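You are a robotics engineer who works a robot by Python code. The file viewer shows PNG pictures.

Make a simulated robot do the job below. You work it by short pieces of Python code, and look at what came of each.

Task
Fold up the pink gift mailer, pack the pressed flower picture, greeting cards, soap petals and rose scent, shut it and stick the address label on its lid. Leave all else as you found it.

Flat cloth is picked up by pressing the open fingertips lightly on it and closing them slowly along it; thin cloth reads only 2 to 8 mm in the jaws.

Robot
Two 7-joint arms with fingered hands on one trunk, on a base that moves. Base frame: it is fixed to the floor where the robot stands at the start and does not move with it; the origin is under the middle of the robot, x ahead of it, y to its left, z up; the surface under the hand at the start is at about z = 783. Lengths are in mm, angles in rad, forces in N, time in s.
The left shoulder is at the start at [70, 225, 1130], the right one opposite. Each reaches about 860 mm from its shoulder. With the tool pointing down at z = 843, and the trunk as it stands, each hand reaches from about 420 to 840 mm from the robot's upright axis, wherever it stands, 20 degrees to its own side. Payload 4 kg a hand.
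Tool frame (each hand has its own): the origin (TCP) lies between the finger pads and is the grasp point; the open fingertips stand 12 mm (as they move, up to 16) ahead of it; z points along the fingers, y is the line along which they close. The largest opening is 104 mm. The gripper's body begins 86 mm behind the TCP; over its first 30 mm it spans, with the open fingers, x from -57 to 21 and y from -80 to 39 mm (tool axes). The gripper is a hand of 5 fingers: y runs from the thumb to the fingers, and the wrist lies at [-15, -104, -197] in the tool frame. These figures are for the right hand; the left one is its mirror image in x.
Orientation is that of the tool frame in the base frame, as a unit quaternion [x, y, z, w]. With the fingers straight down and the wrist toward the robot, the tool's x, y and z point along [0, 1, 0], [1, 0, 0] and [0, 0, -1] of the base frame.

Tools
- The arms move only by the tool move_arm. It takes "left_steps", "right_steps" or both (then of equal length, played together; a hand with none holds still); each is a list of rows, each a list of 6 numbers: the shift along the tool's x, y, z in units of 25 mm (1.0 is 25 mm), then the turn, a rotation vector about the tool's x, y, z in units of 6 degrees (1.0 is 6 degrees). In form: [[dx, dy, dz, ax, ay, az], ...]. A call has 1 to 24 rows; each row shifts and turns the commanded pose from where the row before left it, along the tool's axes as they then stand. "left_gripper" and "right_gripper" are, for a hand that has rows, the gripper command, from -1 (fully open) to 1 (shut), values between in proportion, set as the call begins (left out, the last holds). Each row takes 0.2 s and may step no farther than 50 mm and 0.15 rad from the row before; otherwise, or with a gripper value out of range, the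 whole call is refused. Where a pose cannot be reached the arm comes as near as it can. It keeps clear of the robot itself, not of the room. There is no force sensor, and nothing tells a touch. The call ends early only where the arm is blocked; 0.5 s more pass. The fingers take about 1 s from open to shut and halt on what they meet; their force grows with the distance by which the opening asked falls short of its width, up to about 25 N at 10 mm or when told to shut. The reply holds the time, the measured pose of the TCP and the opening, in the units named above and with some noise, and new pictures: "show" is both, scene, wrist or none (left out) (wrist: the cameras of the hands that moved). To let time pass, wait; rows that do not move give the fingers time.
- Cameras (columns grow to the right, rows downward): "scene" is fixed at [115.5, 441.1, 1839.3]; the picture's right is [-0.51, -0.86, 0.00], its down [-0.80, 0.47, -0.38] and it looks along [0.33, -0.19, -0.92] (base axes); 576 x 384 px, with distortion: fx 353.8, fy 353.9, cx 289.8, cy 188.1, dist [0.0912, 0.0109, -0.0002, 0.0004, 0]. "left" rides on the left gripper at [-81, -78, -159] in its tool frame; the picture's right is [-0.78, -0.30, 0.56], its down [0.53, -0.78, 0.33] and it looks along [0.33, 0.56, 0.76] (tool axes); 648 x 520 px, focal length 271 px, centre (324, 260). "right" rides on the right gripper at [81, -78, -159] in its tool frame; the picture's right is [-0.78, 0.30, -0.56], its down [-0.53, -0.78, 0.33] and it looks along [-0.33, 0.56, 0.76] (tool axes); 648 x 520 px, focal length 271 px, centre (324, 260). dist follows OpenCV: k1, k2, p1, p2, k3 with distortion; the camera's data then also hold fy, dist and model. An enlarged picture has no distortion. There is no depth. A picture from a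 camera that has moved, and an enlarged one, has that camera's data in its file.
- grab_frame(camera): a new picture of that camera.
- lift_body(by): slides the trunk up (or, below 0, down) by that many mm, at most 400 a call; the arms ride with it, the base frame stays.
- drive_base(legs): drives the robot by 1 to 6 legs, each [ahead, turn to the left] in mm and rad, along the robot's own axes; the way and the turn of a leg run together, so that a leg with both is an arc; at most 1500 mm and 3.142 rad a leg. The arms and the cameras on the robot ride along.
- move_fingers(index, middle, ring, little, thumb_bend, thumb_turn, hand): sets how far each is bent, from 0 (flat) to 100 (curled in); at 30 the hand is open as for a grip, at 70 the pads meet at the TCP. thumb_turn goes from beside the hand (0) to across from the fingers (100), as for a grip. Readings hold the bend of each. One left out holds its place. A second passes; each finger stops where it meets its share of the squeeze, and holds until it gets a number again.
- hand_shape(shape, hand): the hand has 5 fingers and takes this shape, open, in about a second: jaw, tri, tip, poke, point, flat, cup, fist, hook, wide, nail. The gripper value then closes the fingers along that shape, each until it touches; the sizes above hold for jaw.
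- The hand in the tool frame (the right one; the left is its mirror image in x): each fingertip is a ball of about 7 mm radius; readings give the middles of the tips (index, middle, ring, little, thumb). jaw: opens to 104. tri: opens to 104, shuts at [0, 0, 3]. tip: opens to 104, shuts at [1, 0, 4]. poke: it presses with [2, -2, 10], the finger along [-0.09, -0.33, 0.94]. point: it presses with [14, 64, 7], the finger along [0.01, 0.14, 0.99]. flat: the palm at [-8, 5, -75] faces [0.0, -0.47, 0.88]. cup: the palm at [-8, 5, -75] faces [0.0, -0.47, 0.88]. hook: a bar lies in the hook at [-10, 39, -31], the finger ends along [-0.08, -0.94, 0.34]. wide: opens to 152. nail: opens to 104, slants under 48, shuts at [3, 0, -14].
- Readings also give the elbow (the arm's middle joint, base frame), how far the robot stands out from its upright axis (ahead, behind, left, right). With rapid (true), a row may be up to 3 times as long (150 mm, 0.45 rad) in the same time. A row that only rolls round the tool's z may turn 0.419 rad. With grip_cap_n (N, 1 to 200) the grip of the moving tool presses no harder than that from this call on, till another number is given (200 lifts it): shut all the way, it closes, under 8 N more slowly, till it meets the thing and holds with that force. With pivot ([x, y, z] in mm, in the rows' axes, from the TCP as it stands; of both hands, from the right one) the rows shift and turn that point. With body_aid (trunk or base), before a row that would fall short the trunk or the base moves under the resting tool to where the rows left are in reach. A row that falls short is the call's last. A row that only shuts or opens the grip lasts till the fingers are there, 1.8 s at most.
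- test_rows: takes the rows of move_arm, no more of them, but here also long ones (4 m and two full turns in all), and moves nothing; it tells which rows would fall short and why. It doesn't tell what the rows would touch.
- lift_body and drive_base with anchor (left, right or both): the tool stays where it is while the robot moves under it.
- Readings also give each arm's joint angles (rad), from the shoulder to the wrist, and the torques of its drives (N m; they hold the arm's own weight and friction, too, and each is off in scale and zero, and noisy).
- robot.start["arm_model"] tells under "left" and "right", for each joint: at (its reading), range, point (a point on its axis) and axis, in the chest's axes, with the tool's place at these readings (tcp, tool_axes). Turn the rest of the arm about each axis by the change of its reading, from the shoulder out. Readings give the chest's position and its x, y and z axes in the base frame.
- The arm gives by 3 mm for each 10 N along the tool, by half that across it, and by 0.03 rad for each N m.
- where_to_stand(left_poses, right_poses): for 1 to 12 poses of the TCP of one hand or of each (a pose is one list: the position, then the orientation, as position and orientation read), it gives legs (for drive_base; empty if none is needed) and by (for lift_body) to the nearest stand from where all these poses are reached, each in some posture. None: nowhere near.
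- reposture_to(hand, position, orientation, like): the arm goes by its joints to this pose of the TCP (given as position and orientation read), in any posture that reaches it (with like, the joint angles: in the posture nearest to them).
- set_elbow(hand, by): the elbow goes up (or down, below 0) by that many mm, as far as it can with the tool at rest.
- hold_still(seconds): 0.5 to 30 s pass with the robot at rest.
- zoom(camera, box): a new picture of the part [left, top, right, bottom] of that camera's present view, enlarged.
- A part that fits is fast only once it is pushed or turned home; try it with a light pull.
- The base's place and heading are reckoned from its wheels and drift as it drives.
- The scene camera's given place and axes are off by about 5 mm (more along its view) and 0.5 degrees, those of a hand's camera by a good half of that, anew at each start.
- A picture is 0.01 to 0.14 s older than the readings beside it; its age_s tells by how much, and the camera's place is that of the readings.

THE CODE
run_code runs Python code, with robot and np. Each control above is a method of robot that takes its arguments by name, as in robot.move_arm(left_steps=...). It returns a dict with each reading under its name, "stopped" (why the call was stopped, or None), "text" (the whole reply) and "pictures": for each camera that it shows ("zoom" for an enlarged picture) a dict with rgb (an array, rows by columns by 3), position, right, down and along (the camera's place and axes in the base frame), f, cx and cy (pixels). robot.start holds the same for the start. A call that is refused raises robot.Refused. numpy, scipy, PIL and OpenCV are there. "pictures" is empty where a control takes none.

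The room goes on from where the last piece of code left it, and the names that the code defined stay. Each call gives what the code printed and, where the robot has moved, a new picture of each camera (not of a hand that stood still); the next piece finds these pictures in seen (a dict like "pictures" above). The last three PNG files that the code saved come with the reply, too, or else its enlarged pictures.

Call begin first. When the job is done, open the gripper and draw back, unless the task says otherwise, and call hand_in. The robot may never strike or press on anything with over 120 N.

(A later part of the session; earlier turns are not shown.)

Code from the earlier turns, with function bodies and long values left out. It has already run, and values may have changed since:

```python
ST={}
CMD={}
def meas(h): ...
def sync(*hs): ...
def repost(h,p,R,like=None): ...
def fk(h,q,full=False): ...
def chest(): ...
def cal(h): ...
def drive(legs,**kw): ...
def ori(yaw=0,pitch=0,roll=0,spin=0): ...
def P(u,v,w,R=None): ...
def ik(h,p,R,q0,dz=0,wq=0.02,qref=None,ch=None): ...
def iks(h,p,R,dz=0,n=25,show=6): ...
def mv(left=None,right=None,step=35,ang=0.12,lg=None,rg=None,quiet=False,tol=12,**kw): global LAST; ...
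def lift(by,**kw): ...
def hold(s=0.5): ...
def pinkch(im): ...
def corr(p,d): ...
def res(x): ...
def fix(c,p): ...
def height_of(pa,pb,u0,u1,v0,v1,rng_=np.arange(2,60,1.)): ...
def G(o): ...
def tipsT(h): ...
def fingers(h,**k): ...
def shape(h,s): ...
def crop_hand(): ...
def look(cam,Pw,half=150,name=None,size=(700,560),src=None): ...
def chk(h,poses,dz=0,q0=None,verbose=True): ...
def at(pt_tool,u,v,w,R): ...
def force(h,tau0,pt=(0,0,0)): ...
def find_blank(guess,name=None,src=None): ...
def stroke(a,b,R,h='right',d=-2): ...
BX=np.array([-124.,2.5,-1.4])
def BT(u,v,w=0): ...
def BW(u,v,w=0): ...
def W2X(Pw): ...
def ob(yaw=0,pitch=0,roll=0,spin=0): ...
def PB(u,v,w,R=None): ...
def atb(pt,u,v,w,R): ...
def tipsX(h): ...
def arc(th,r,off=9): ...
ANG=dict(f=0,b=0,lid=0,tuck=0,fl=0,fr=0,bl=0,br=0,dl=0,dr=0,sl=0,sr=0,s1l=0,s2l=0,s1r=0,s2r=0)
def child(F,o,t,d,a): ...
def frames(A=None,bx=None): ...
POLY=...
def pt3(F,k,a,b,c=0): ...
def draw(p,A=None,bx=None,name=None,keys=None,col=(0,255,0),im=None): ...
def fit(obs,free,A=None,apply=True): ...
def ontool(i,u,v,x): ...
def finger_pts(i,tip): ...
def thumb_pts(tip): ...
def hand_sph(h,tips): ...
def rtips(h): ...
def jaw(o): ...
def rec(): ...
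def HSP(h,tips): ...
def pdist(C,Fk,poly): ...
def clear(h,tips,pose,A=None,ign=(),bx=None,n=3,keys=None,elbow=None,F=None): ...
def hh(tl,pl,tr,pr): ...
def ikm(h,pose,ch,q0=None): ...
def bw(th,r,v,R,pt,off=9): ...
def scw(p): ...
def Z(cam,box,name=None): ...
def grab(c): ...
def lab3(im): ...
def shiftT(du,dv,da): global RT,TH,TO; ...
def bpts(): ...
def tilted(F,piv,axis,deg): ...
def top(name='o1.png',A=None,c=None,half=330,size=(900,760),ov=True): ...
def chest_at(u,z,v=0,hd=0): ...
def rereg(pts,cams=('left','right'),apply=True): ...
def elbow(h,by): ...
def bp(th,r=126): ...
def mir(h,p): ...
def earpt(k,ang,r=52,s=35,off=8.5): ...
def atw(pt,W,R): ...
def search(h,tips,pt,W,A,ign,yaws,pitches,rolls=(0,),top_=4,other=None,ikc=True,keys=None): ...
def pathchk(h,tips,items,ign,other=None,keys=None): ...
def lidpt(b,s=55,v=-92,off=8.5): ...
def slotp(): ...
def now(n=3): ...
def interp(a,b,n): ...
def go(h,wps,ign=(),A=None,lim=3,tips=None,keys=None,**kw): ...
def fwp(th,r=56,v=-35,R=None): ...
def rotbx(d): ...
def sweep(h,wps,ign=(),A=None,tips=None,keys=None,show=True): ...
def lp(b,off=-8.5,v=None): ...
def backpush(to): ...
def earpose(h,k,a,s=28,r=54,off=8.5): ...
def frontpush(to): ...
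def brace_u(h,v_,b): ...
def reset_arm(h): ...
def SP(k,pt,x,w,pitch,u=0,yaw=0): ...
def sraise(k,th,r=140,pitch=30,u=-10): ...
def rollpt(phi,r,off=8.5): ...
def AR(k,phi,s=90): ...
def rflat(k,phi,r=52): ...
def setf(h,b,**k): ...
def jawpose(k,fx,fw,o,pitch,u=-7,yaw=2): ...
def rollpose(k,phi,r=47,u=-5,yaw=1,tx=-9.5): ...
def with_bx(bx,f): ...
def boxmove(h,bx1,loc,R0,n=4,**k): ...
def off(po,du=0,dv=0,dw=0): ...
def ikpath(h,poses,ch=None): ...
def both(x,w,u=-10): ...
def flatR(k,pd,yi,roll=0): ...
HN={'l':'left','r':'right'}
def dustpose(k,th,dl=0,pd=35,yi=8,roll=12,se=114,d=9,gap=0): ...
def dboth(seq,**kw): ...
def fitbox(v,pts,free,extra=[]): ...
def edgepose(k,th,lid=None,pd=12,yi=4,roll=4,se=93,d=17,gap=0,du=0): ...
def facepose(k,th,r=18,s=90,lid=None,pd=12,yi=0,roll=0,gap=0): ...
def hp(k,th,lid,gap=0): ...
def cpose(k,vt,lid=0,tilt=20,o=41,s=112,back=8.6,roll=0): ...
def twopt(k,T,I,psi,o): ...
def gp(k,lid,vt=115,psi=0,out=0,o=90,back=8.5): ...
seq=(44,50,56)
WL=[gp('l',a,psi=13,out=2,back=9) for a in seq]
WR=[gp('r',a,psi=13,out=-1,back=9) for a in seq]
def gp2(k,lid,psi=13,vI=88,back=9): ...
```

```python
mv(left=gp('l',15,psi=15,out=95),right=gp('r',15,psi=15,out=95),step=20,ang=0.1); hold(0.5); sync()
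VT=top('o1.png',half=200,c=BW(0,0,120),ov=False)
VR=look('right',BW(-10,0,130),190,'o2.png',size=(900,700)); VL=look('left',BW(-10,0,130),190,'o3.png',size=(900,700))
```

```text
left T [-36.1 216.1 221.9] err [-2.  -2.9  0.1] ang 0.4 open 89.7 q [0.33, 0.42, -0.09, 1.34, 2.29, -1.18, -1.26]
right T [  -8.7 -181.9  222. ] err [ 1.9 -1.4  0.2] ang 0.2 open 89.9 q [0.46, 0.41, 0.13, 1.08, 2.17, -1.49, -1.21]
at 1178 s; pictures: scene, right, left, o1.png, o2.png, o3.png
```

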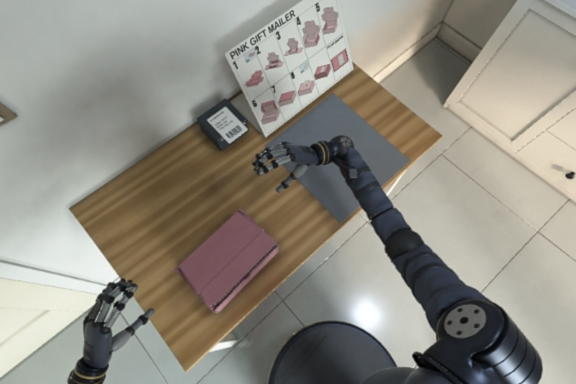

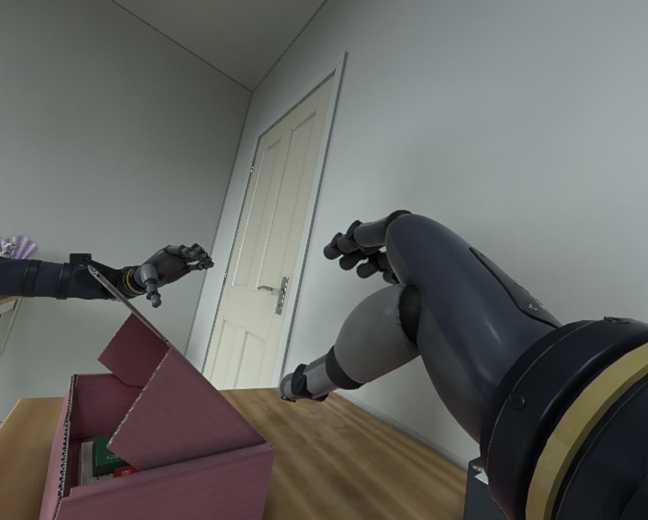

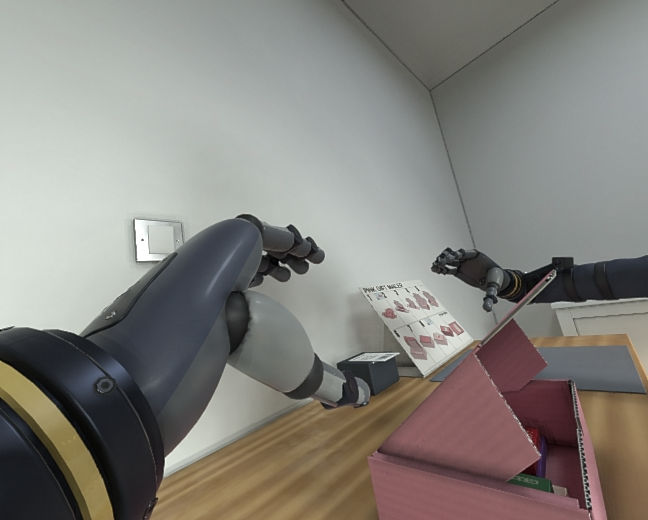

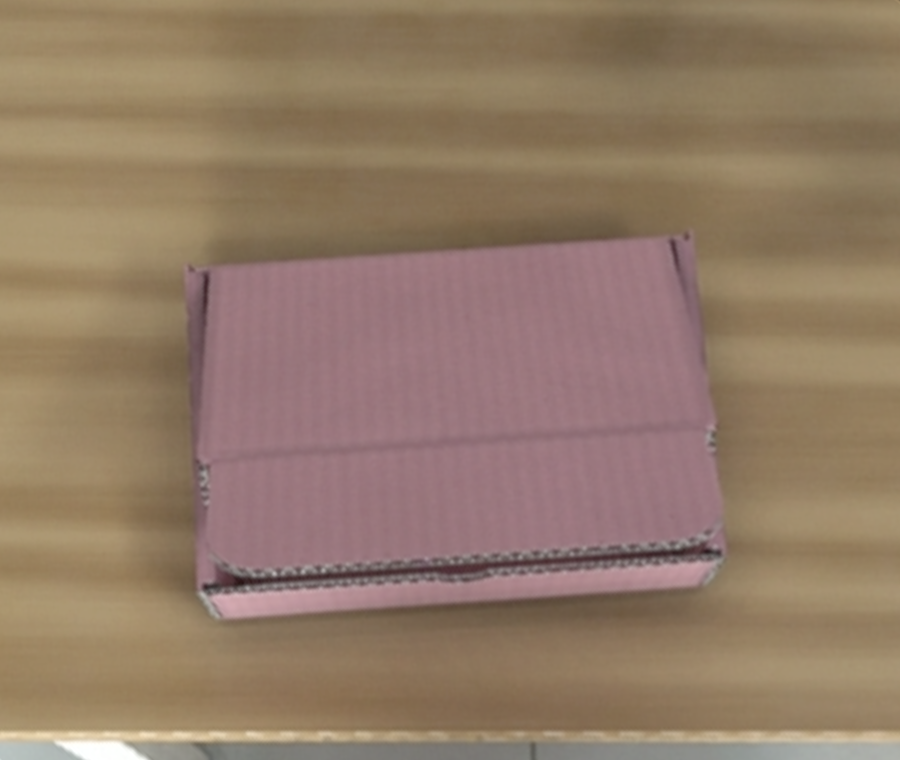

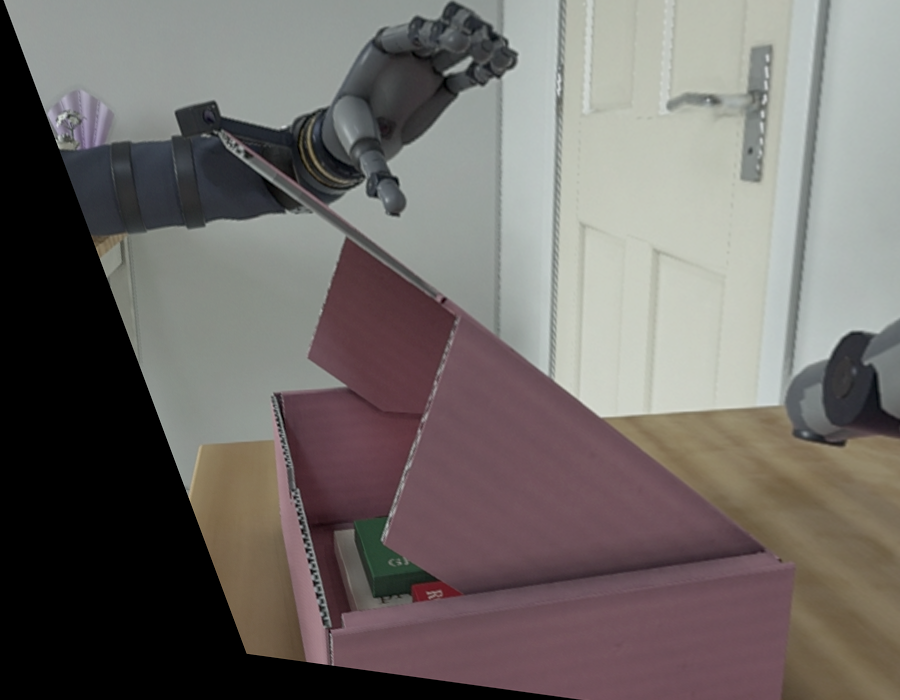

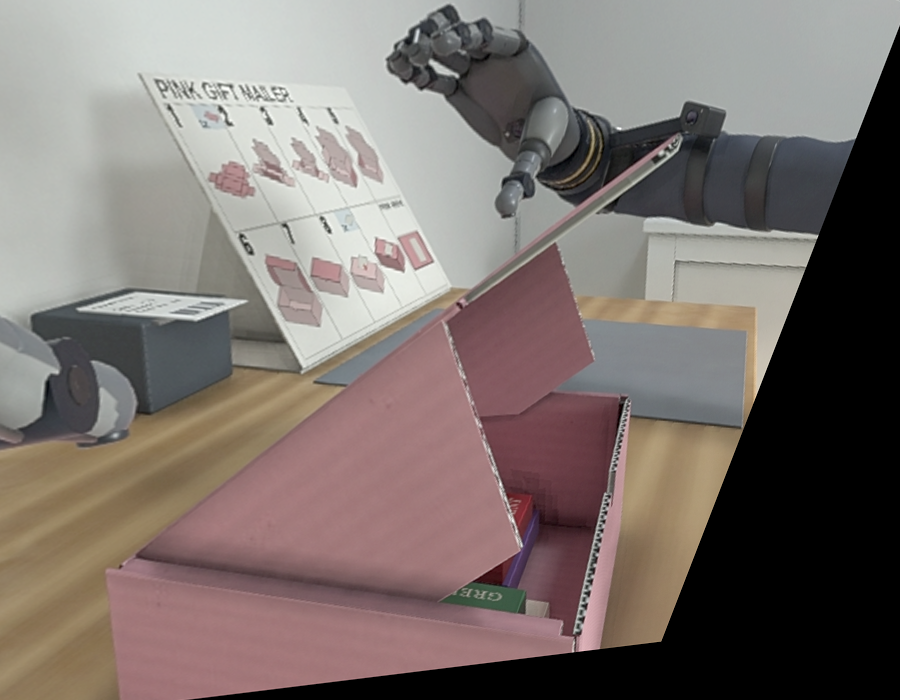

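```python
ANG.update(lid=52,tuck=3,dl=87,dr=87)
fit([(VT,218,619,'base',-77.5,119),(VT,705,588,'base',-77.5,-119),(VT,197,588,'sl',78,-78),(VT,727,551,'sr',78,-78),(VT,188,265,'sl',78,78),(VT,692,230,'sr',78,78),(VT,198,461,'lid',150,107),(VT,716,427,'lid',150,-107),
 (VR,441,299,'lid',150,-107),(VR,384,541,'dr',70.5,122),(VR,795,565,'sr',78,78),(VR,222,134,'tuck',73,-83),(VR,309,356,'dl',70.5,122),
 (VL,461,305,'lid',150,107),(VL,522,547,'dl',70.5,122),(VL,106,570,'sl',78,78),(VL,680,138,'tuck',73,83),(VL,595,360,'dr',70.5,122)],['U','V','Y','lid','tuck','b','sl','sr'])
c,C=chest()
stop=lambda du=0,w=55,yaw=-90,pitch=0: atb(mir('left',jaw(104)[4]),78.5+7.5+du,72,w,ob(yaw,pitch))
for dz in (0,-50,-100):
    print(dz,[round(ikm('left',stop(yaw=y),(c+[0,0,dz],C))[0],2) for y in (-93,)])
po=stop(yaw=-87); print([W2X(po[0]+po[1]@mir('left',t)).round(1) for t in jaw(104)],clear('left',jaw(104),po,n=5))
```

```text
{'U': -51.9, 'V': 17.7, 'Y': 3.8, 'lid': 51.4, 'tuck': 0.6, 'b': 89.5, 'sl': 89.5, 'sr': 88.6} res [-2.7 -4.  -3.  -4.7  0.6  1.2 -1.9  4.  -2.4 -3.4  0.4  0.4  1.  -4.8 -3.4 -3.4  4.2  4.6 -8.5  6.1 -1.6  4.6  6.5  6.7 -9.5 -0.  -2.1 -2.   7.2  0.9  2.6
  0.8 -3.6  0.7  2.8 -4.1]
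0 [np.float64(0.46)]
-50 [np.float64(0.45)]
-100 [np.float64(0.37)]
[array([ 86.2, -47.2,  54. ]), array([103.2, -46.3,  53. ]), array([120.2, -46.4,  57. ]), array([135.1, -42.6,  76. ]), array([86., 72., 55.])] [(-2, 'thumb1', 'b'), (-2, 'thumb1', 'lid'), (28, 'thumb1', 'dl'), (34, 'thumb1', 's1l'), (34, 'thumb1', 's2l')]
at 1178 s; pictures: none, as the robot has not moved
```

```python
for o in (6,20,35):
    for i in (0,1,2): print(o,i,np.round(finger_pts(i,jaw(o)[i])).tolist())
    print('thumb',np.round(thumb_pts(jaw(o)[4])).tolist())
for o in (45,70): print(o,'thumb',np.round(thumb_pts(jaw(o)[4])).tolist(),np.round(finger_pts(1,jaw(o)[1])).tolist())
F=frames(); print(W2X(pt3(F,'tuck',73,0)),W2X(pt3(F,'tuck',0,0)))
```

```text
6 0 [[9.0, 28.0, -77.0], [7.0, 28.0, -33.0], [7.0, 19.0, -9.0], [6.0, 10.0, 4.0]]
6 1 [[-11.0, 31.0, -76.0], [-11.0, 37.0, -29.0], [-11.0, 24.0, -6.0], [-11.0, 10.0, 4.0]]
6 2 [[-28.0, 28.0, -79.0], [-28.0, 32.0, -35.0], [-27.0, 22.0, -12.0], [-27.0, 11.0, 0.0]]
thumb [[4.0, -28.0, -94.0], [2.0, -32.0, -49.0], [1.0, -24.0, -16.0], [0.0, -11.0, 3.0]]
20 0 [[9.0, 28.0, -77.0], [7.0, 33.0, -33.0], [7.0, 26.0, -10.0], [6.0, 17.0, 4.0]]
20 1 [[-11.0, 31.0, -76.0], [-11.0, 43.0, -30.0], [-11.0, 31.0, -6.0], [-11.0, 17.0, 4.0]]
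20 2 [[-28.0, 28.0, -79.0], [-28.0, 37.0, -35.0], [-27.0, 29.0, -12.0], [-27.0, 18.0, 0.0]]
thumb [[4.0, -28.0, -94.0], [2.0, -36.0, -50.0], [1.0, -31.0, -16.0], [0.0, -18.0, 3.0]]
35 0 [[9.0, 28.0, -77.0], [7.0, 38.0, -34.0], [7.0, 33.0, -10.0], [6.0, 24.0, 4.0]]
35 1 [[-11.0, 31.0, -76.0], [-11.0, 48.0, -31.0], [-11.0, 38.0, -7.0], [-11.0, 25.0, 4.0]]
35 2 [[-28.0, 28.0, -79.0], [-28.0, 43.0, -37.0], [-27.0, 36.0, -13.0], [-27.0, 26.0, -0.0]]
thumb [[4.0, -28.0, -94.0], [2.0, -40.0, -51.0], [1.0, -37.0, -17.0], [0.0, -26.0, 3.0]]
45 thumb [[4.0, -28.0, -94.0], [2.0, -43.0, -52.0], [1.0, -41.0, -18.0], [0.0, -30.0, 3.0]] [[-11.0, 31.0, -76.0], [-11.0, 51.0, -33.0], [-11.0, 43.0, -8.0], [-11.0, 30.0, 4.0]]
70 thumb [[4.0, -28.0, -94.0], [2.0, -47.0, -54.0], [1.0, -50.0, -20.0], [0.0, -43.0, 2.0]] [[-11.0, 31.0, -76.0], [-11.0, 56.0, -36.0], [-11.0, 52.0, -10.0], [-11.0, 42.0, 4.0]]
[-96.2  -0.  219.3] [-39.1  -0.  173.9]
at 1178 s; pictures: none, as the robot has not moved
```

```python
TRI=np.array([[8,9,3.5],[-9,9,4],[-24,-7,-55],[-36.5,-8,-62],[0,-9,2.]])
def tp(phi,lid=None,r=63,v=-12,back=0,yaw=0):
    lid=ANG['lid'] if lid is None else lid; F=frames({'tuck':phi,'lid':lid})
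    R=ob(yaw,float(np.interp(phi,[0,88],[48,98])))
    return atw((0,0,3+back),pt3(F,'tuck',r,v,0),R)
c,C=chest()
for dz in (0,60,120):
    print(dz)
    for phi in (0,30,60,88):
        r=ikm('right',tp(phi),(c+[0,0,dz],C),ST['right_joint angles']); print(phi,round(r[0],2),np.round(r[1],2).tolist(),clear('right',TRI,tp(phi),{'tuck':phi},ign=[('thumb2','tuck'),('index2','tuck'),('middle2','tuck')],elbow=r[2]) if dz==0 else '')
    print('left',round(ikm('left',stop(3,yaw=-87),(c+[0,0,dz],C))[0],2))
```

```text
0
0 0.17 [-0.38, -0.13, -0.56, 2.35, -0.87, -0.64, 0.46] [(10, 'index1', 'tuck'), (54, 'middle2', 'lid'), (102, 'middle2', 'dr')]
30 0.38 [0.05, 0.48, -1.13, 2.13, -1.49, -1.16, 1.52] [(12, 'index1', 'tuck'), (52, 'middle2', 'lid'), (92, 'thumb2', 'f')]
60 0.51 [0.3, 0.49, -1.46, 1.78, -1.75, -1.5, 1.89] [(11, 'thumb1', 'tuck'), (50, 'middle2', 'lid'), (57, 'thumb2', 'f')]
88 0.36 [-0.2, -0.04, -0.43, 1.37, 0.19, 1.22, -0.43] [(10, 'thumb1', 'tuck'), (19, 'thumb1', 'f'), (48, 'middle2', 'lid')]
left 0.46
60
0 0.31 [-0.24, 0.19, -0.72, 2.2, -1.13, -0.81, 1.02] 
30 0.57 [0.12, 0.5, -1.25, 1.94, -1.55, -1.26, 1.72] 
60 0.32 [-0.38, -0.08, -0.38, 1.54, 0.2, 0.93, -0.45] 
88 0.33 [-0.1, -0.07, -0.43, 1.04, 0.19, 1.44, -0.39] 
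left 0.35
120
0 0.49 [-0.11, 0.36, -0.9, 2.03, -1.25, -0.95, 1.38] 
30 0.66 [0.17, 0.47, -1.36, 1.72, -1.59, -1.35, 1.9] 
60 0.32 [-0.28, -0.08, -0.38, 1.26, 0.21, 1.12, -0.41] 
88 0.25 [0.1, -0.15, -0.4, 0.51, 0.2, 1.74, -0.31] 
left -27.77
at 1178 s; pictures: none, as the robot has not moved
```

```python
def tp(phi,lid=None,r=63,v=-5,back=0,p0=68):
    lid=ANG['lid'] if lid is None else lid; F=frames({'tuck':phi,'lid':lid})
    R=ob(0,float(np.interp(phi,[0,88],[p0,98])))
    return atw((0,0,3+back),pt3(F,'tuck',r,v,0),R)
pre=tp(0,back=55)
WR=[P(-120,-230,230,ori(45,50)),P(-200,-100,240,ori(15,62)),pre]
ikpath('right',interp(CMD['right'],WR[0],3)+interp(WR[0],WR[1],3)+interp(WR[1],pre,2)+[tp(a) for a in (0,20,40,60,75,88)])
sweep('right',WR,tips=TRI)
WL=[PB(70,150,210,ob(-80,20)),off(stop(15,yaw=-87),0,0,110),stop(15,yaw=-87)]
sweep('left',WL,tips=jaw(104))
```

```text
[0.21, 0.45, 0.24, 1.48, 2.07, -1.29, -1.14] 0.0 0.71
[-0.01, 0.47, 0.36, 1.79, 1.93, -1.14, -1.08] 0.0 0.72
[-0.21, 0.45, 0.49, 2.05, 1.77, -1.04, -1.02] 0.0 0.46
[-0.36, 0.23, 0.46, 2.29, 1.56, -0.85, -0.98] 0.0 0.22
[-0.52, -0.03, 0.32, 2.46, 1.37, -0.68, -1.08] 0.0 0.05
[-0.75, -0.24, 0.05, 2.49, 1.4, -0.45, -1.47] 25.2 0.02
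[-0.82, -0.38, -0.2, 2.43, 1.68, -0.33, -2.05] 0.0 0.02
[-0.84, -0.38, -0.4, 2.28, 2.42, -0.3, -2.98] 30.1 0.02
[-0.63, -0.38, -0.31, 2.15, 2.46, -0.24, -2.98] 29.6 0.02
[-0.64, -0.38, -0.22, 2.03, 2.52, -0.52, -2.98] 40.6 0.02
[-0.59, -0.38, -0.13, 1.86, 2.58, -0.77, -2.98] 47.2 0.02
[-0.48, -0.38, -0.03, 1.67, 2.61, -0.99, -2.98] 52.5 0.02
[-0.38, -0.38, 0.05, 1.52, 2.62, -1.16, -2.98] 57.2 0.02
[-0.28, -0.38, 0.13, 1.37, 2.61, -1.3, -2.98] 61.9 0.02
right [((110, 'thumb2', 'dr'), 0.46, 368), ((52, 'index2', 'tuck'), -25.35, 324), ((36, 'middle2', 'tuck'), -30.09, 238)]
left [((97, 'thumb2', 'dl'), 0.64, 268), ((70, 'thumb2', 'dl'), 0.48, 148), ((13, 'thumb1', 'b'), 0.39, 155)]
at 1178 s; pictures: none, as the robot has not moved
```

```python
def ikp(h,poses,q,dz=0):
    c,C=chest(); q=np.array(q,float); out=[]
    for po in poses:
        q,e,m,el=ik(h,*po,q,qref=q,ch=(c+[0,0,dz],C)); out.append((round(float(m),2) if e<2 else -round(e)))
    print(out,np.round(q,2).tolist()); return q
seed=[0.05,0.48,-1.13,2.13,-1.49,-1.16,1.52]
pre=tp(0,back=35)
q=ikp('right',[tp(30),tp(15),tp(0),pre],seed)
ikp('right',[tp(a) for a in (30,45,60,75,88)],seed)
S0=P(-70,-330,260,ori(15,55)); route=[S0,P(-90,-170,290,ori(15,55)),P(-120,0,290,ori(5,62)),off(pre,0,0,40),pre]
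rr=[]
for a,b in zip(route[::-1][:-1],route[::-1][1:]): rr+=interp(a,b,3)
q=ikp('right',[pre],q,100); QS=ikp('right',rr,q,100)
```

```text
[0.57, 0.46, 0.36, 0.28] [0.07, 0.47, -1.18, 2.24, -1.52, -1.2, 1.41]
[0.57, 0.67, 0.59, 0.5, 0.42] [0.24, 0.32, -1.29, 1.35, -2.1, -1.58, 2.19]
[0.59] [0.06, 0.48, -1.25, 1.92, -1.67, -1.27, 1.75]
[0.54, 0.5, 0.46, 0.43, 0.4, 0.39, 0.3, 0.26, 0.29, 0.38, 0.45, 0.19] [0.08, 1.45, -0.91, 1.88, -1.58, -0.81, 2.81]
at 1178 s; pictures: none, as the robot has not moved
```

```python
go('right',[P(-40,-300,260,ori(50,50)),S0])
shape('right','tri')
mv(left=off(CMD['left'],-40,20,0),quiet=True)
lift(100,anchor='both')
repost('right',*S0,like=QS); hold(); sync('right')
print(ST['right_joint angles'])
go('right',route[1:],rg=G(30),tips=TRI+np.array([[0,15,0],[0,15,0],[0,0,0],[0,0,0],[0,-15,0]]),lim=0,step=25)
look('left',BW(-90,0,215),100,'o1.png');
```

```text
right [((117, 'thumb2', 'dr'), 0.58, 363), ((207, 'thumb2', 'table'), 0.42, 461)]
right T [ -71.5 -331.9  260.2] err [-1.5 -1.9  0.2] ang 0.2 open 89.9 q [-0.27, 0.48, 0.54, 2.1, 1.44, -0.57, -0.73]
chest [-195.9, 383.0, 1328.5] None
right [ 391.5  142.  1039.6] [0.06, 1.45, -0.87, 1.87, -1.58, -0.8, 2.81] elbow [32.6, -128.1, 1278.8]
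[0.056, 1.452, -0.874, 1.874, -1.585, -0.799, 2.813]
right [((97, 'thumb2', 'tuck'), 0.28, 365), ((37, 'thumb1', 'tuck'), 0.26, 204), ((28, 'thumb2', 'tuck'), 0.41, 207), ((24, 'middle2', 'tuck'), 0.52, 216)]
right T [-172.8    3.1  228.2] err [ 1.7 -1.4  0.4] ang 0.3 open 31.7 q [0.06, 0.48, -1.25, 1.92, -1.67, -1.27, 1.75]
at 1195 s; pictures: scene, right, left, o1.png
```

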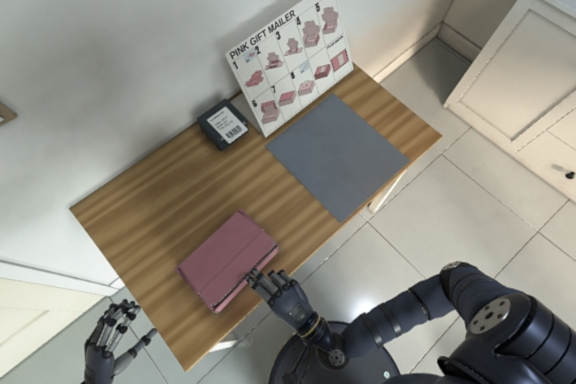

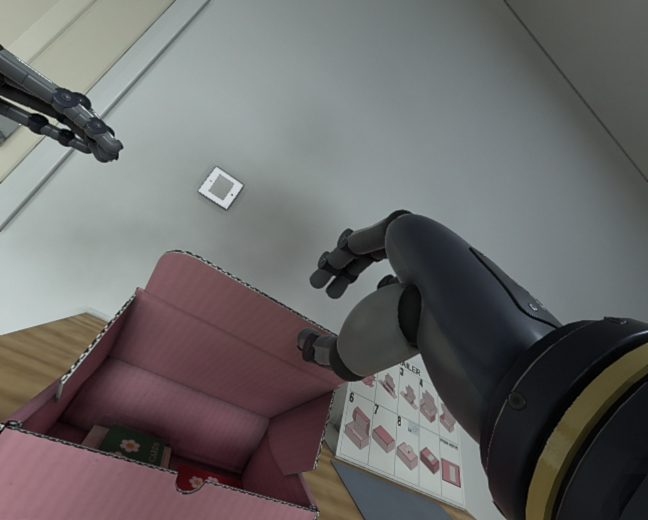

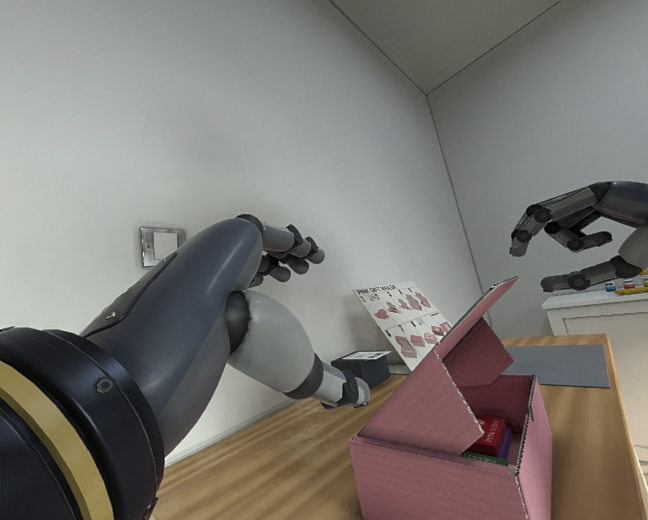

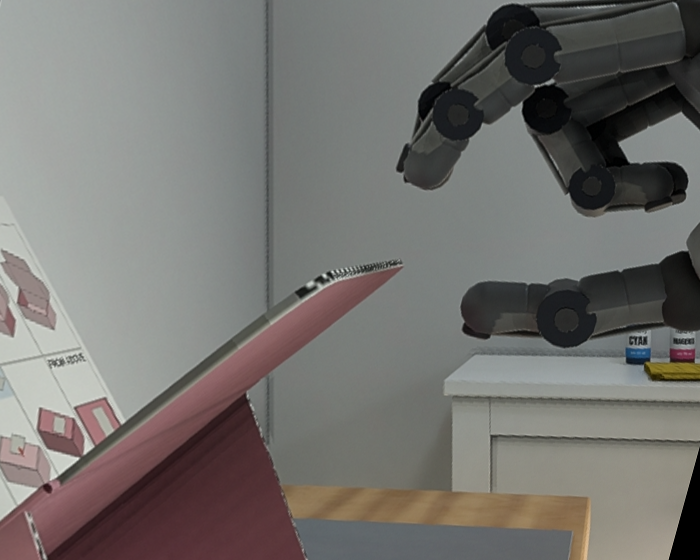

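```python
lift(-90,anchor='both'); print(ST['right_joint angles'])
mv(right=[tp(0.6,back=15),tp(0.6)],step=6); hold(0.5)
print(tipsX('right').round().tolist())
look('left',BW(-90,0,215),80,'o1.png');
```

```text
chest [-195.9, 382.2, 1244.7] None
[0.082, 0.487, -1.203, 2.206, -1.531, -1.225, 1.457]
right T [-142.     5.9  213.6] err [ 0.5 -0.8 -0.6] ang 0.4 open 31.7 q [0.13, 0.47, -1.17, 2.1, -1.5, -1.19, 1.53]
[[-79.0, 2.0, 233.0], [-79.0, -14.0, 233.0], [-145.0, -31.0, 227.0], [-151.0, -42.0, 229.0], [-96.0, -7.0, 191.0]]
at 1199 s; pictures: scene, right, o1.png
```

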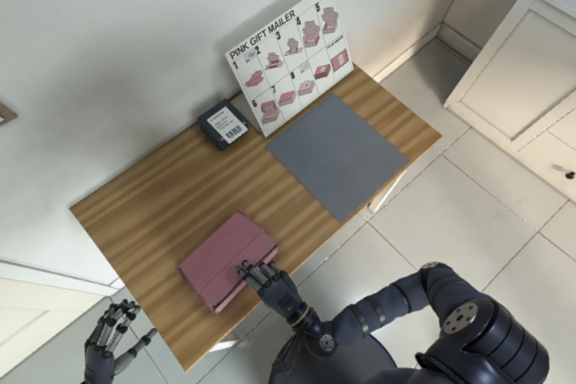

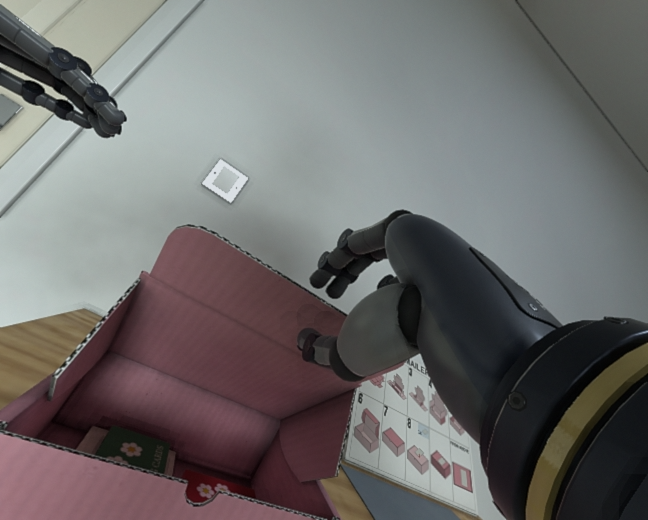

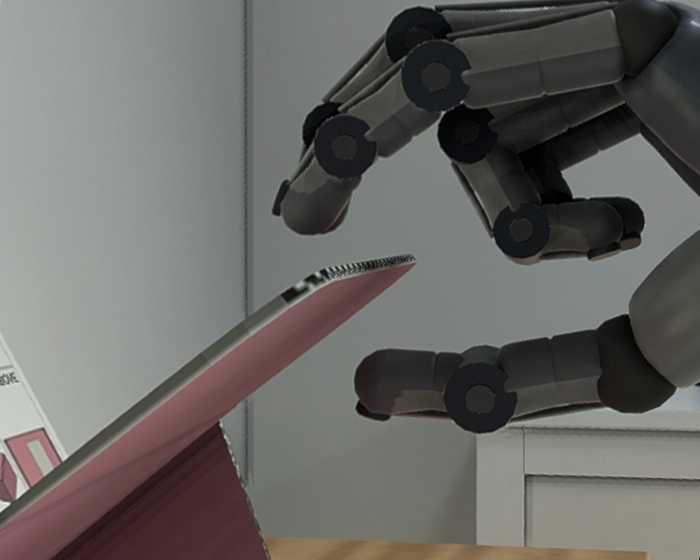

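```python
mv(right=tp(0.6,r=61),rg=1,grip_cap_n=12,quiet=True); hold(1.0); print(ST['right_opening'])
look('left',BW(-90,0,215),80,'o1.png')
go('left',[PB(70,150,210,ob(-80,20)),off(stop(15,yaw=-87),0,0,110),stop(15,yaw=-87)],lg=-1,tips=jaw(104),step=25); hold(0.5); sync('left')
mv(left=stop(3.5,yaw=-87),step=4); hold(0.5); print(tipsX('left').round(1).tolist())
top('o2.png',half=220,c=BW(0,0,100)); look('left',BW(80,10,70),120,'o3.png');
```

```text
1.1
left [((104, 'index2', 'lid'), 0.6, 166), ((70, 'thumb2', 'dl'), 0.47, 145), ((13, 'thumb1', 'b'), 0.36, 103)]
left T [52.5 35.9 56.3] err [ 1.2 -0.7 -0.7] ang 0.3 open 97.9 q [1.09, -0.04, -0.96, 0.49, 1.42, -1.14, -1.24]
left T [38.8 37.2 56.5] err [-0.9  1.4 -0.5] ang 0.3 open 97.9 q [1.04, 0.03, -0.97, 0.66, 1.39, -1.14, -1.14]
[[88.8, -43.8, 52.3], [106.0, -45.1, 52.6], [122.3, -44.9, 56.8], [137.0, -39.5, 75.2], [89.6, 74.0, 54.8]]
at 1209 s; pictures: scene, right, left, o1.png, o2.png, o3.png
```

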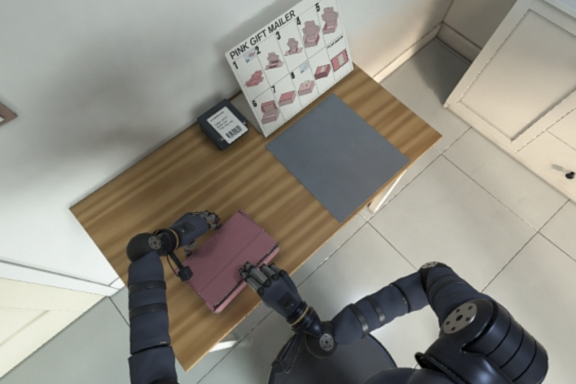

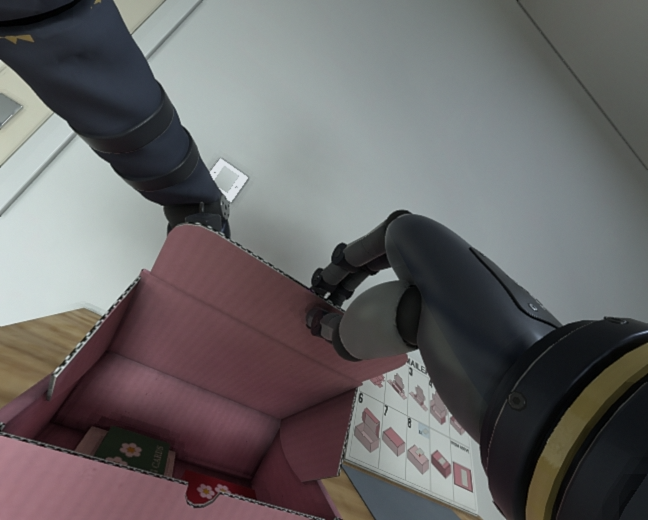

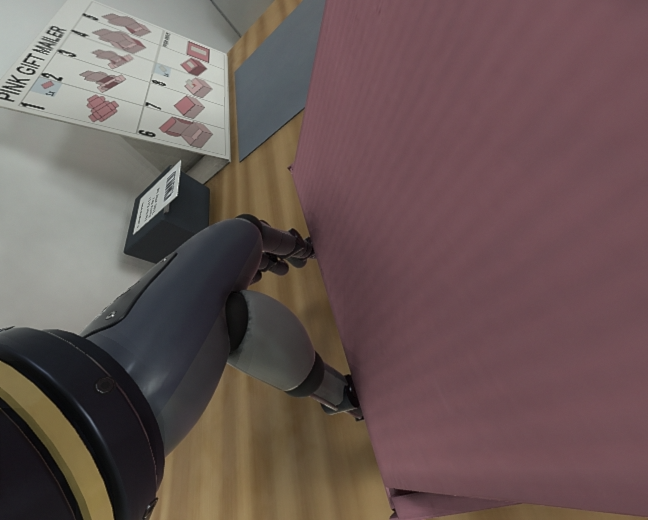

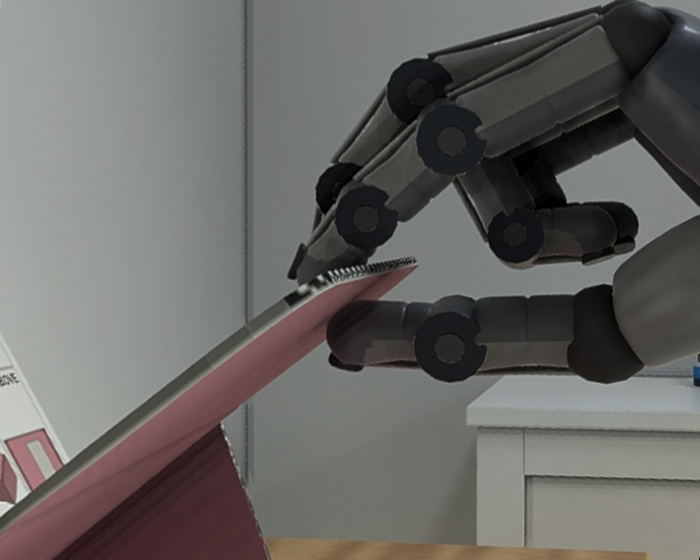

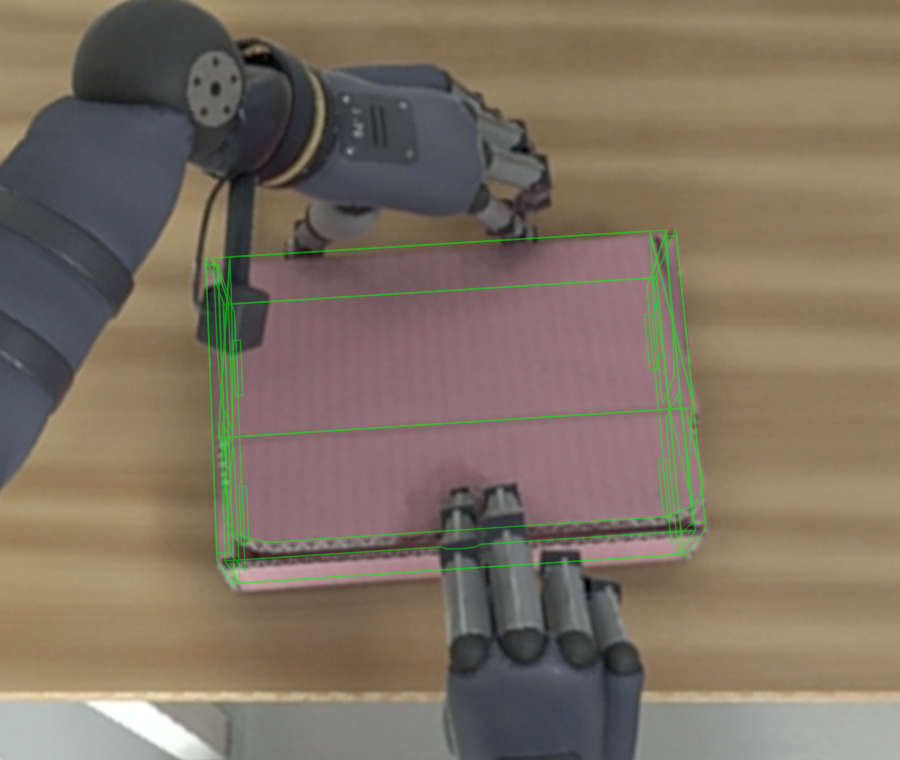

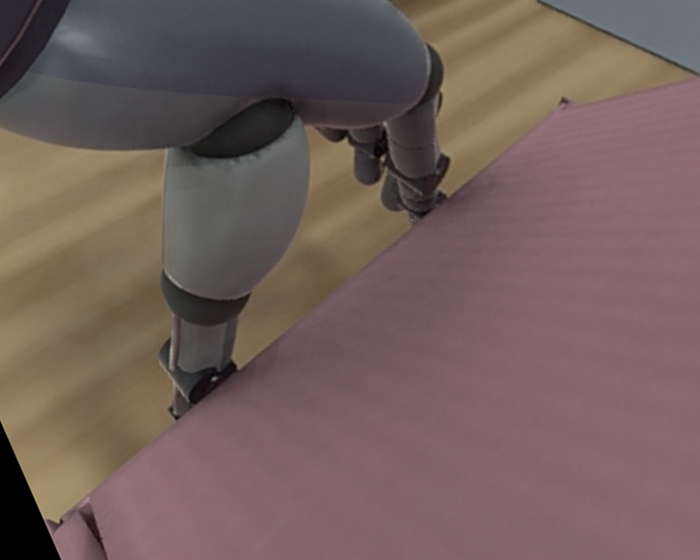

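```python
print(ANG, BX)
print(meas('right'), meas('left'))
```

```text
{'f': 89, 'b': np.float64(89.50519907235807), 'lid': np.float64(51.41805103802192), 'tuck': np.float64(0.5980127577760881), 'fl': 90, 'fr': 90, 'bl': 90, 'br': 91, 'dl': 87, 'dr': 87, 'sl': np.float64(89.4645490617128), 'sr': np.float64(88.60757124940498), 's1l': 90.0, 's2l': 90.0, 's1r': 90.0, 's2r': 90.0} [-51.9  17.7   3.8]
(array([247.7, 453.5, 993.3]), array([[-0.3,  0.4,  0.9],
       [ 1. ,  0.1,  0.3],
       [-0. ,  0.9, -0.4]])) (array([415.3, 524.8, 836.6]), array([[ 0.9,  0.3,  0. ],
       [ 0.3, -0.9,  0. ],
       [ 0. ,  0. , -1. ]]))
at 1209 s; pictures: none, as the robot has not moved
```

```python
print(POLY)
top('o1.png',ov=True,half=260)
look('right',BW(-40,0,150),260,'o2.png');
look('left',BW(0,0,100),260,'o3.png');
```

```text
{'base': [(-76.7, -118.5), (76.7, -118.5), (76.7, 118.5), (-76.7, 118.5)], 'f': [(0, -115.5), (77.5, -115.5), (77.5, -10), (70, -7), (67.5, 0), (70, 7), (77.5, 10), (77.5, 115.5), (0, 115.5)], 'b': [(0, -115.5), (78.3, -115.5), (78.3, 115.5), (0, 115.5)], 'lid': [(0, -107), (150, -107), (150, 107), (0, 107)], 'tuck': [(0, -103), (53, -103), (67, -97), (73, -83), (73, 83), (67, 97), (53, 103), (0, 103)], 'fl': [(0, 2.5), (69, 2.5), (73, 6), (73, 60.5), (47, 73), (0, 76)], 'bl': [(0, 4), (69, 4), (73, 8), (73, 62), (47, 74.5), (0, 77.5)], 'dl': [(0, 3), (18, 5), (37, 20), (57, 45), (70.5, 66), (70.5, 122), (0, 143)], 'sl': [(0, -78), (78, -78), (78, 78), (0, 78)], 's1l': [(0, -74), (6, -74), (6, 74), (0, 74)], 's2l': [(0, -74), (76.5, -71), (76.5, -55), (79, -54), (79, -27), (76.5, -26), (76.5, 26), (79, 27), (79, 54), (76.5, 55), (76.5, 71), (0, 74)], 'fr': [(0, 2.5), (69, 2.5), (73, 6), (73, 60.5), (47, 73), (0, 76)], 'br': [(0, 4), (69, 4), (73, 8),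 (73, 62), (47, 74.5), (0, 77.5)], 'dr': [(0, 3), (18, 5), (37, 20), (57, 45), (70.5, 66), (70.5, 122), (0, 143)], 'sr': [(0, -78), (78, -78), (78, 78), (0, 78)], 's1r': [(0, -74), (6, -74), (6, 74), (0, 74)], 's2r': [(0, -74), (76.5, -71), (76.5, -55), (79, -54), (79, -27), (76.5, -26), (76.5, 26), (79, 27), (79, 54), (76.5, 55), (76.5, 71), (0, 74)]}
at 1213 s; pictures: o1.png, o2.png, o3.png
```

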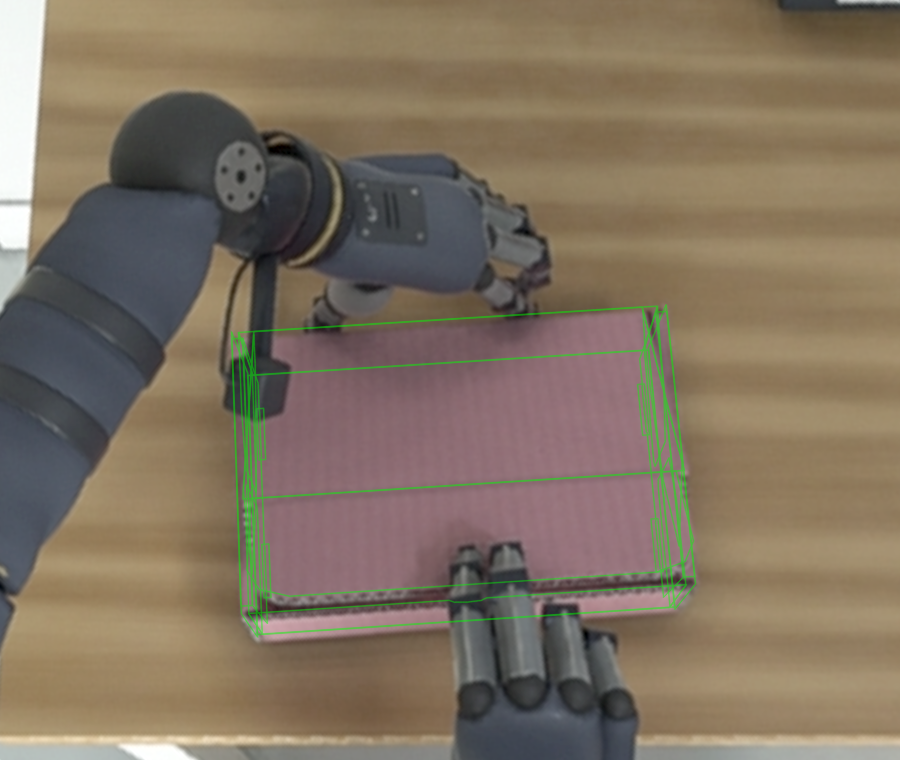

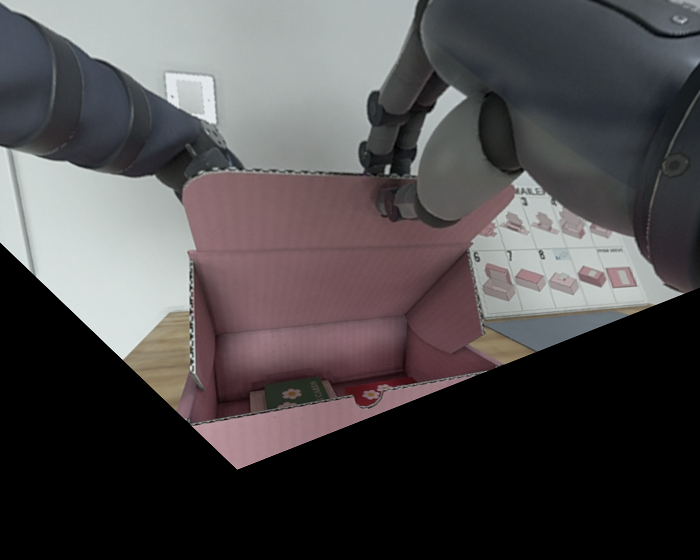

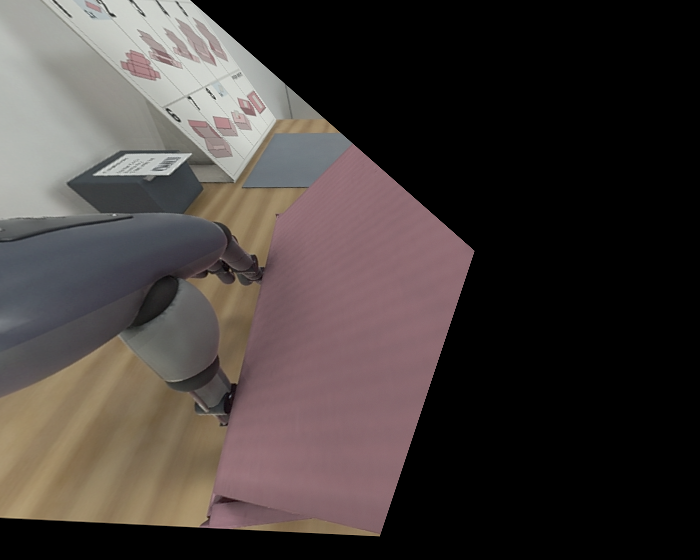

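```python
for ph in (0.6,20,40,60,88):
    F=frames({'tuck':ph}); print(ph, W2X(tp(ph,r=61)[0]), 'tip',W2X(pt3(F,'tuck',73,0)), 'crease',W2X(pt3(F,'tuck',0,0)))
tauR0=np.array(ST['right_joint torques'])
mv(right=[tp(ph,r=61) for ph in (8,16,24,32,40)],step=5,ang=0.04)
print(tipsX('right'), force('right',tauR0))
ANG['tuck']=40
top('o1.png',ov=True,half=260)
v=look('right',BW(-40,0,150),220); draw(v,name='o2.png');
v=look('left',BW(0,0,100),260); draw(v,name='o3.png');
```

```text
0.6 [-89.6  -5.  212.9] tip [-96.2  -0.  219.3] crease [-39.1  -0.  173.9]
20 [-99.6  -5.  194.6] tip [-108.1   -0.   197.7] crease [-39.1  -0.  173.9]
40 [-103.    -5.   173.3] tip [-112.1   -0.   172.7] crease [-39.1  -0.  173.9]
60 [-99.   -5.  152.1] tip [-107.3   -0.   147.8] crease [-39.1  -0.  173.9]
88 [-82.1  -5.  127.5] tip [-87.   -0.  118.8] crease [-39.1  -0.  173.9]
right T [-157.2    4.8  173.8] err [-2.9 -1.1  0.5] ang 0.5 open 1.6 q [0.13, 0.47, -1.26, 1.83, -1.87, -1.33, 1.87]
[[-101.2    3.7  178.9]
 [-102.1  -14.6  179.4]
 [-171.3  -30.8  179.5]
 [-176.3  -44.3  179.1]
 [-104.9   -5.7  166.6]] [ 9.4  2.4 -4.4]
at 1219 s; pictures: scene, right, o1.png, o2.png, o3.png
```

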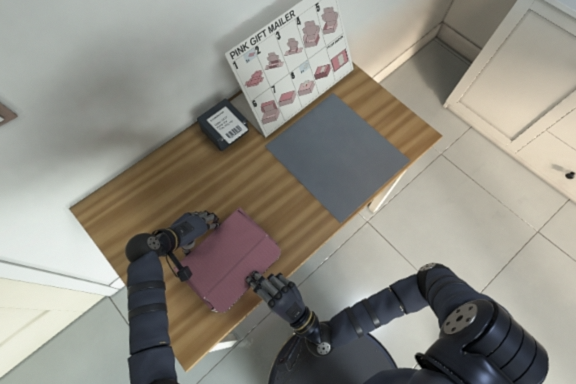

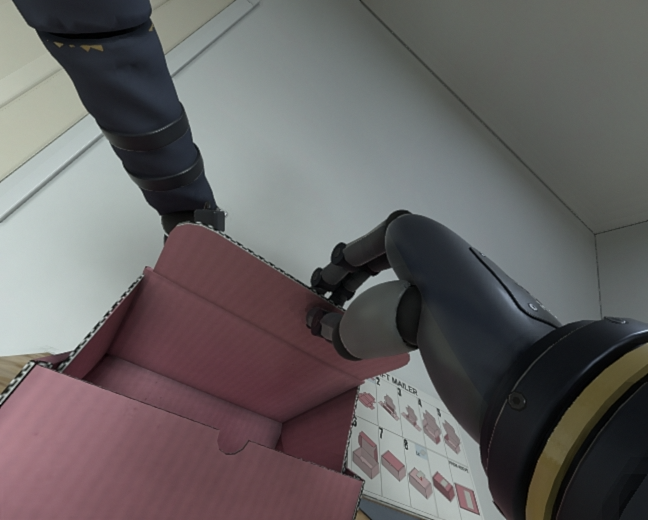

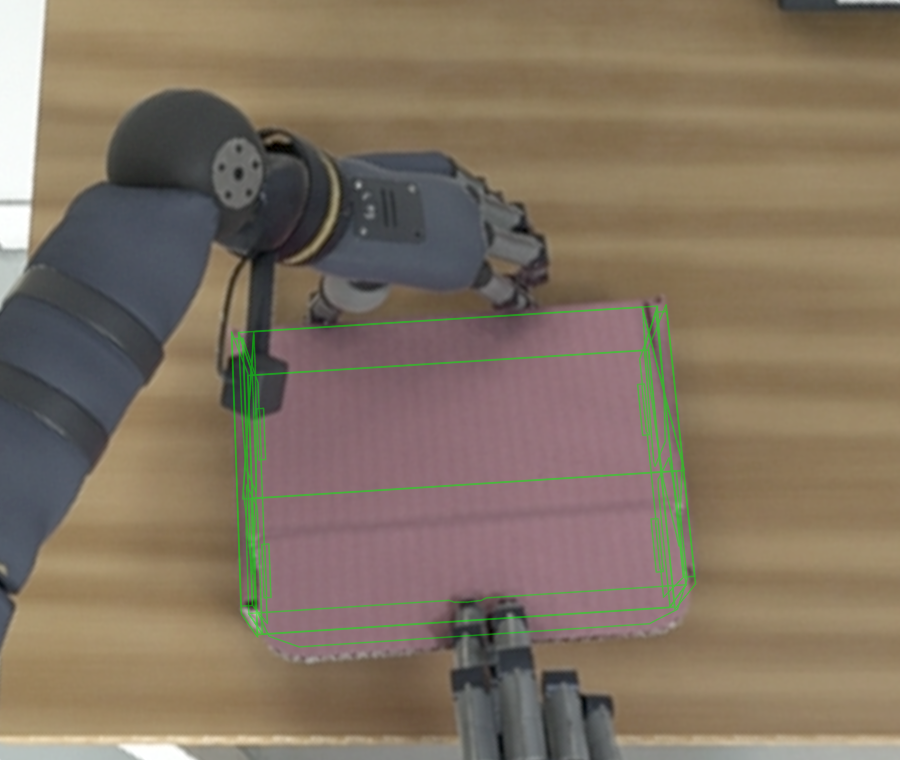

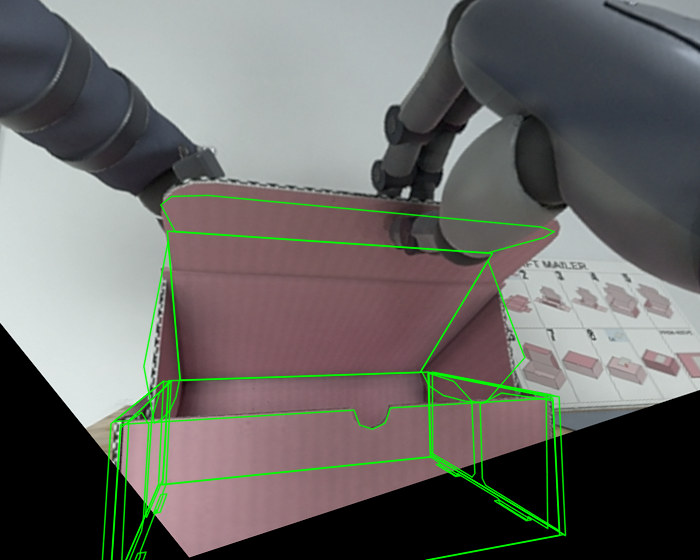

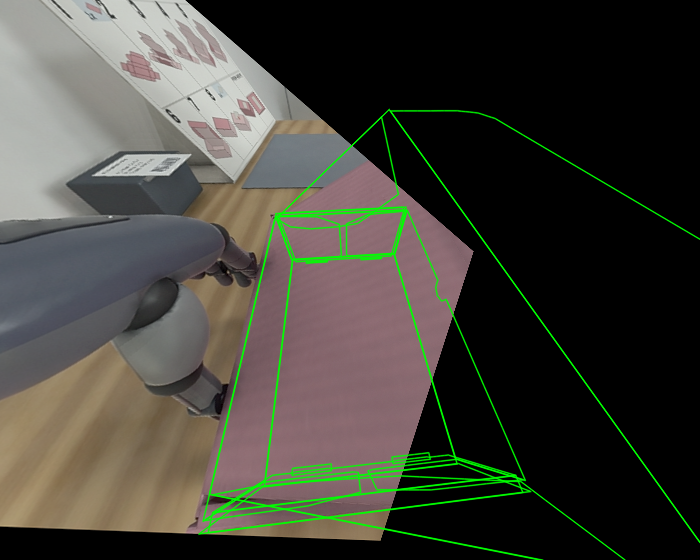

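```python
vs=top('o1.png',ov=False,half=200)
vr=look('right',BW(-50,0,130),170,size=(900,700),name='o2.png')
print(tipsX('left'),ST['right_opening'])
```

```text
[[ 89.9 -43.2  54. ]
 [106.2 -45.2  53.3]
 [122.5 -44.9  57.6]
 [137.2 -39.6  75.9]
 [ 89.2  71.9  55.1]] 1.6
at 1219 s; pictures: o1.png, o2.png
```

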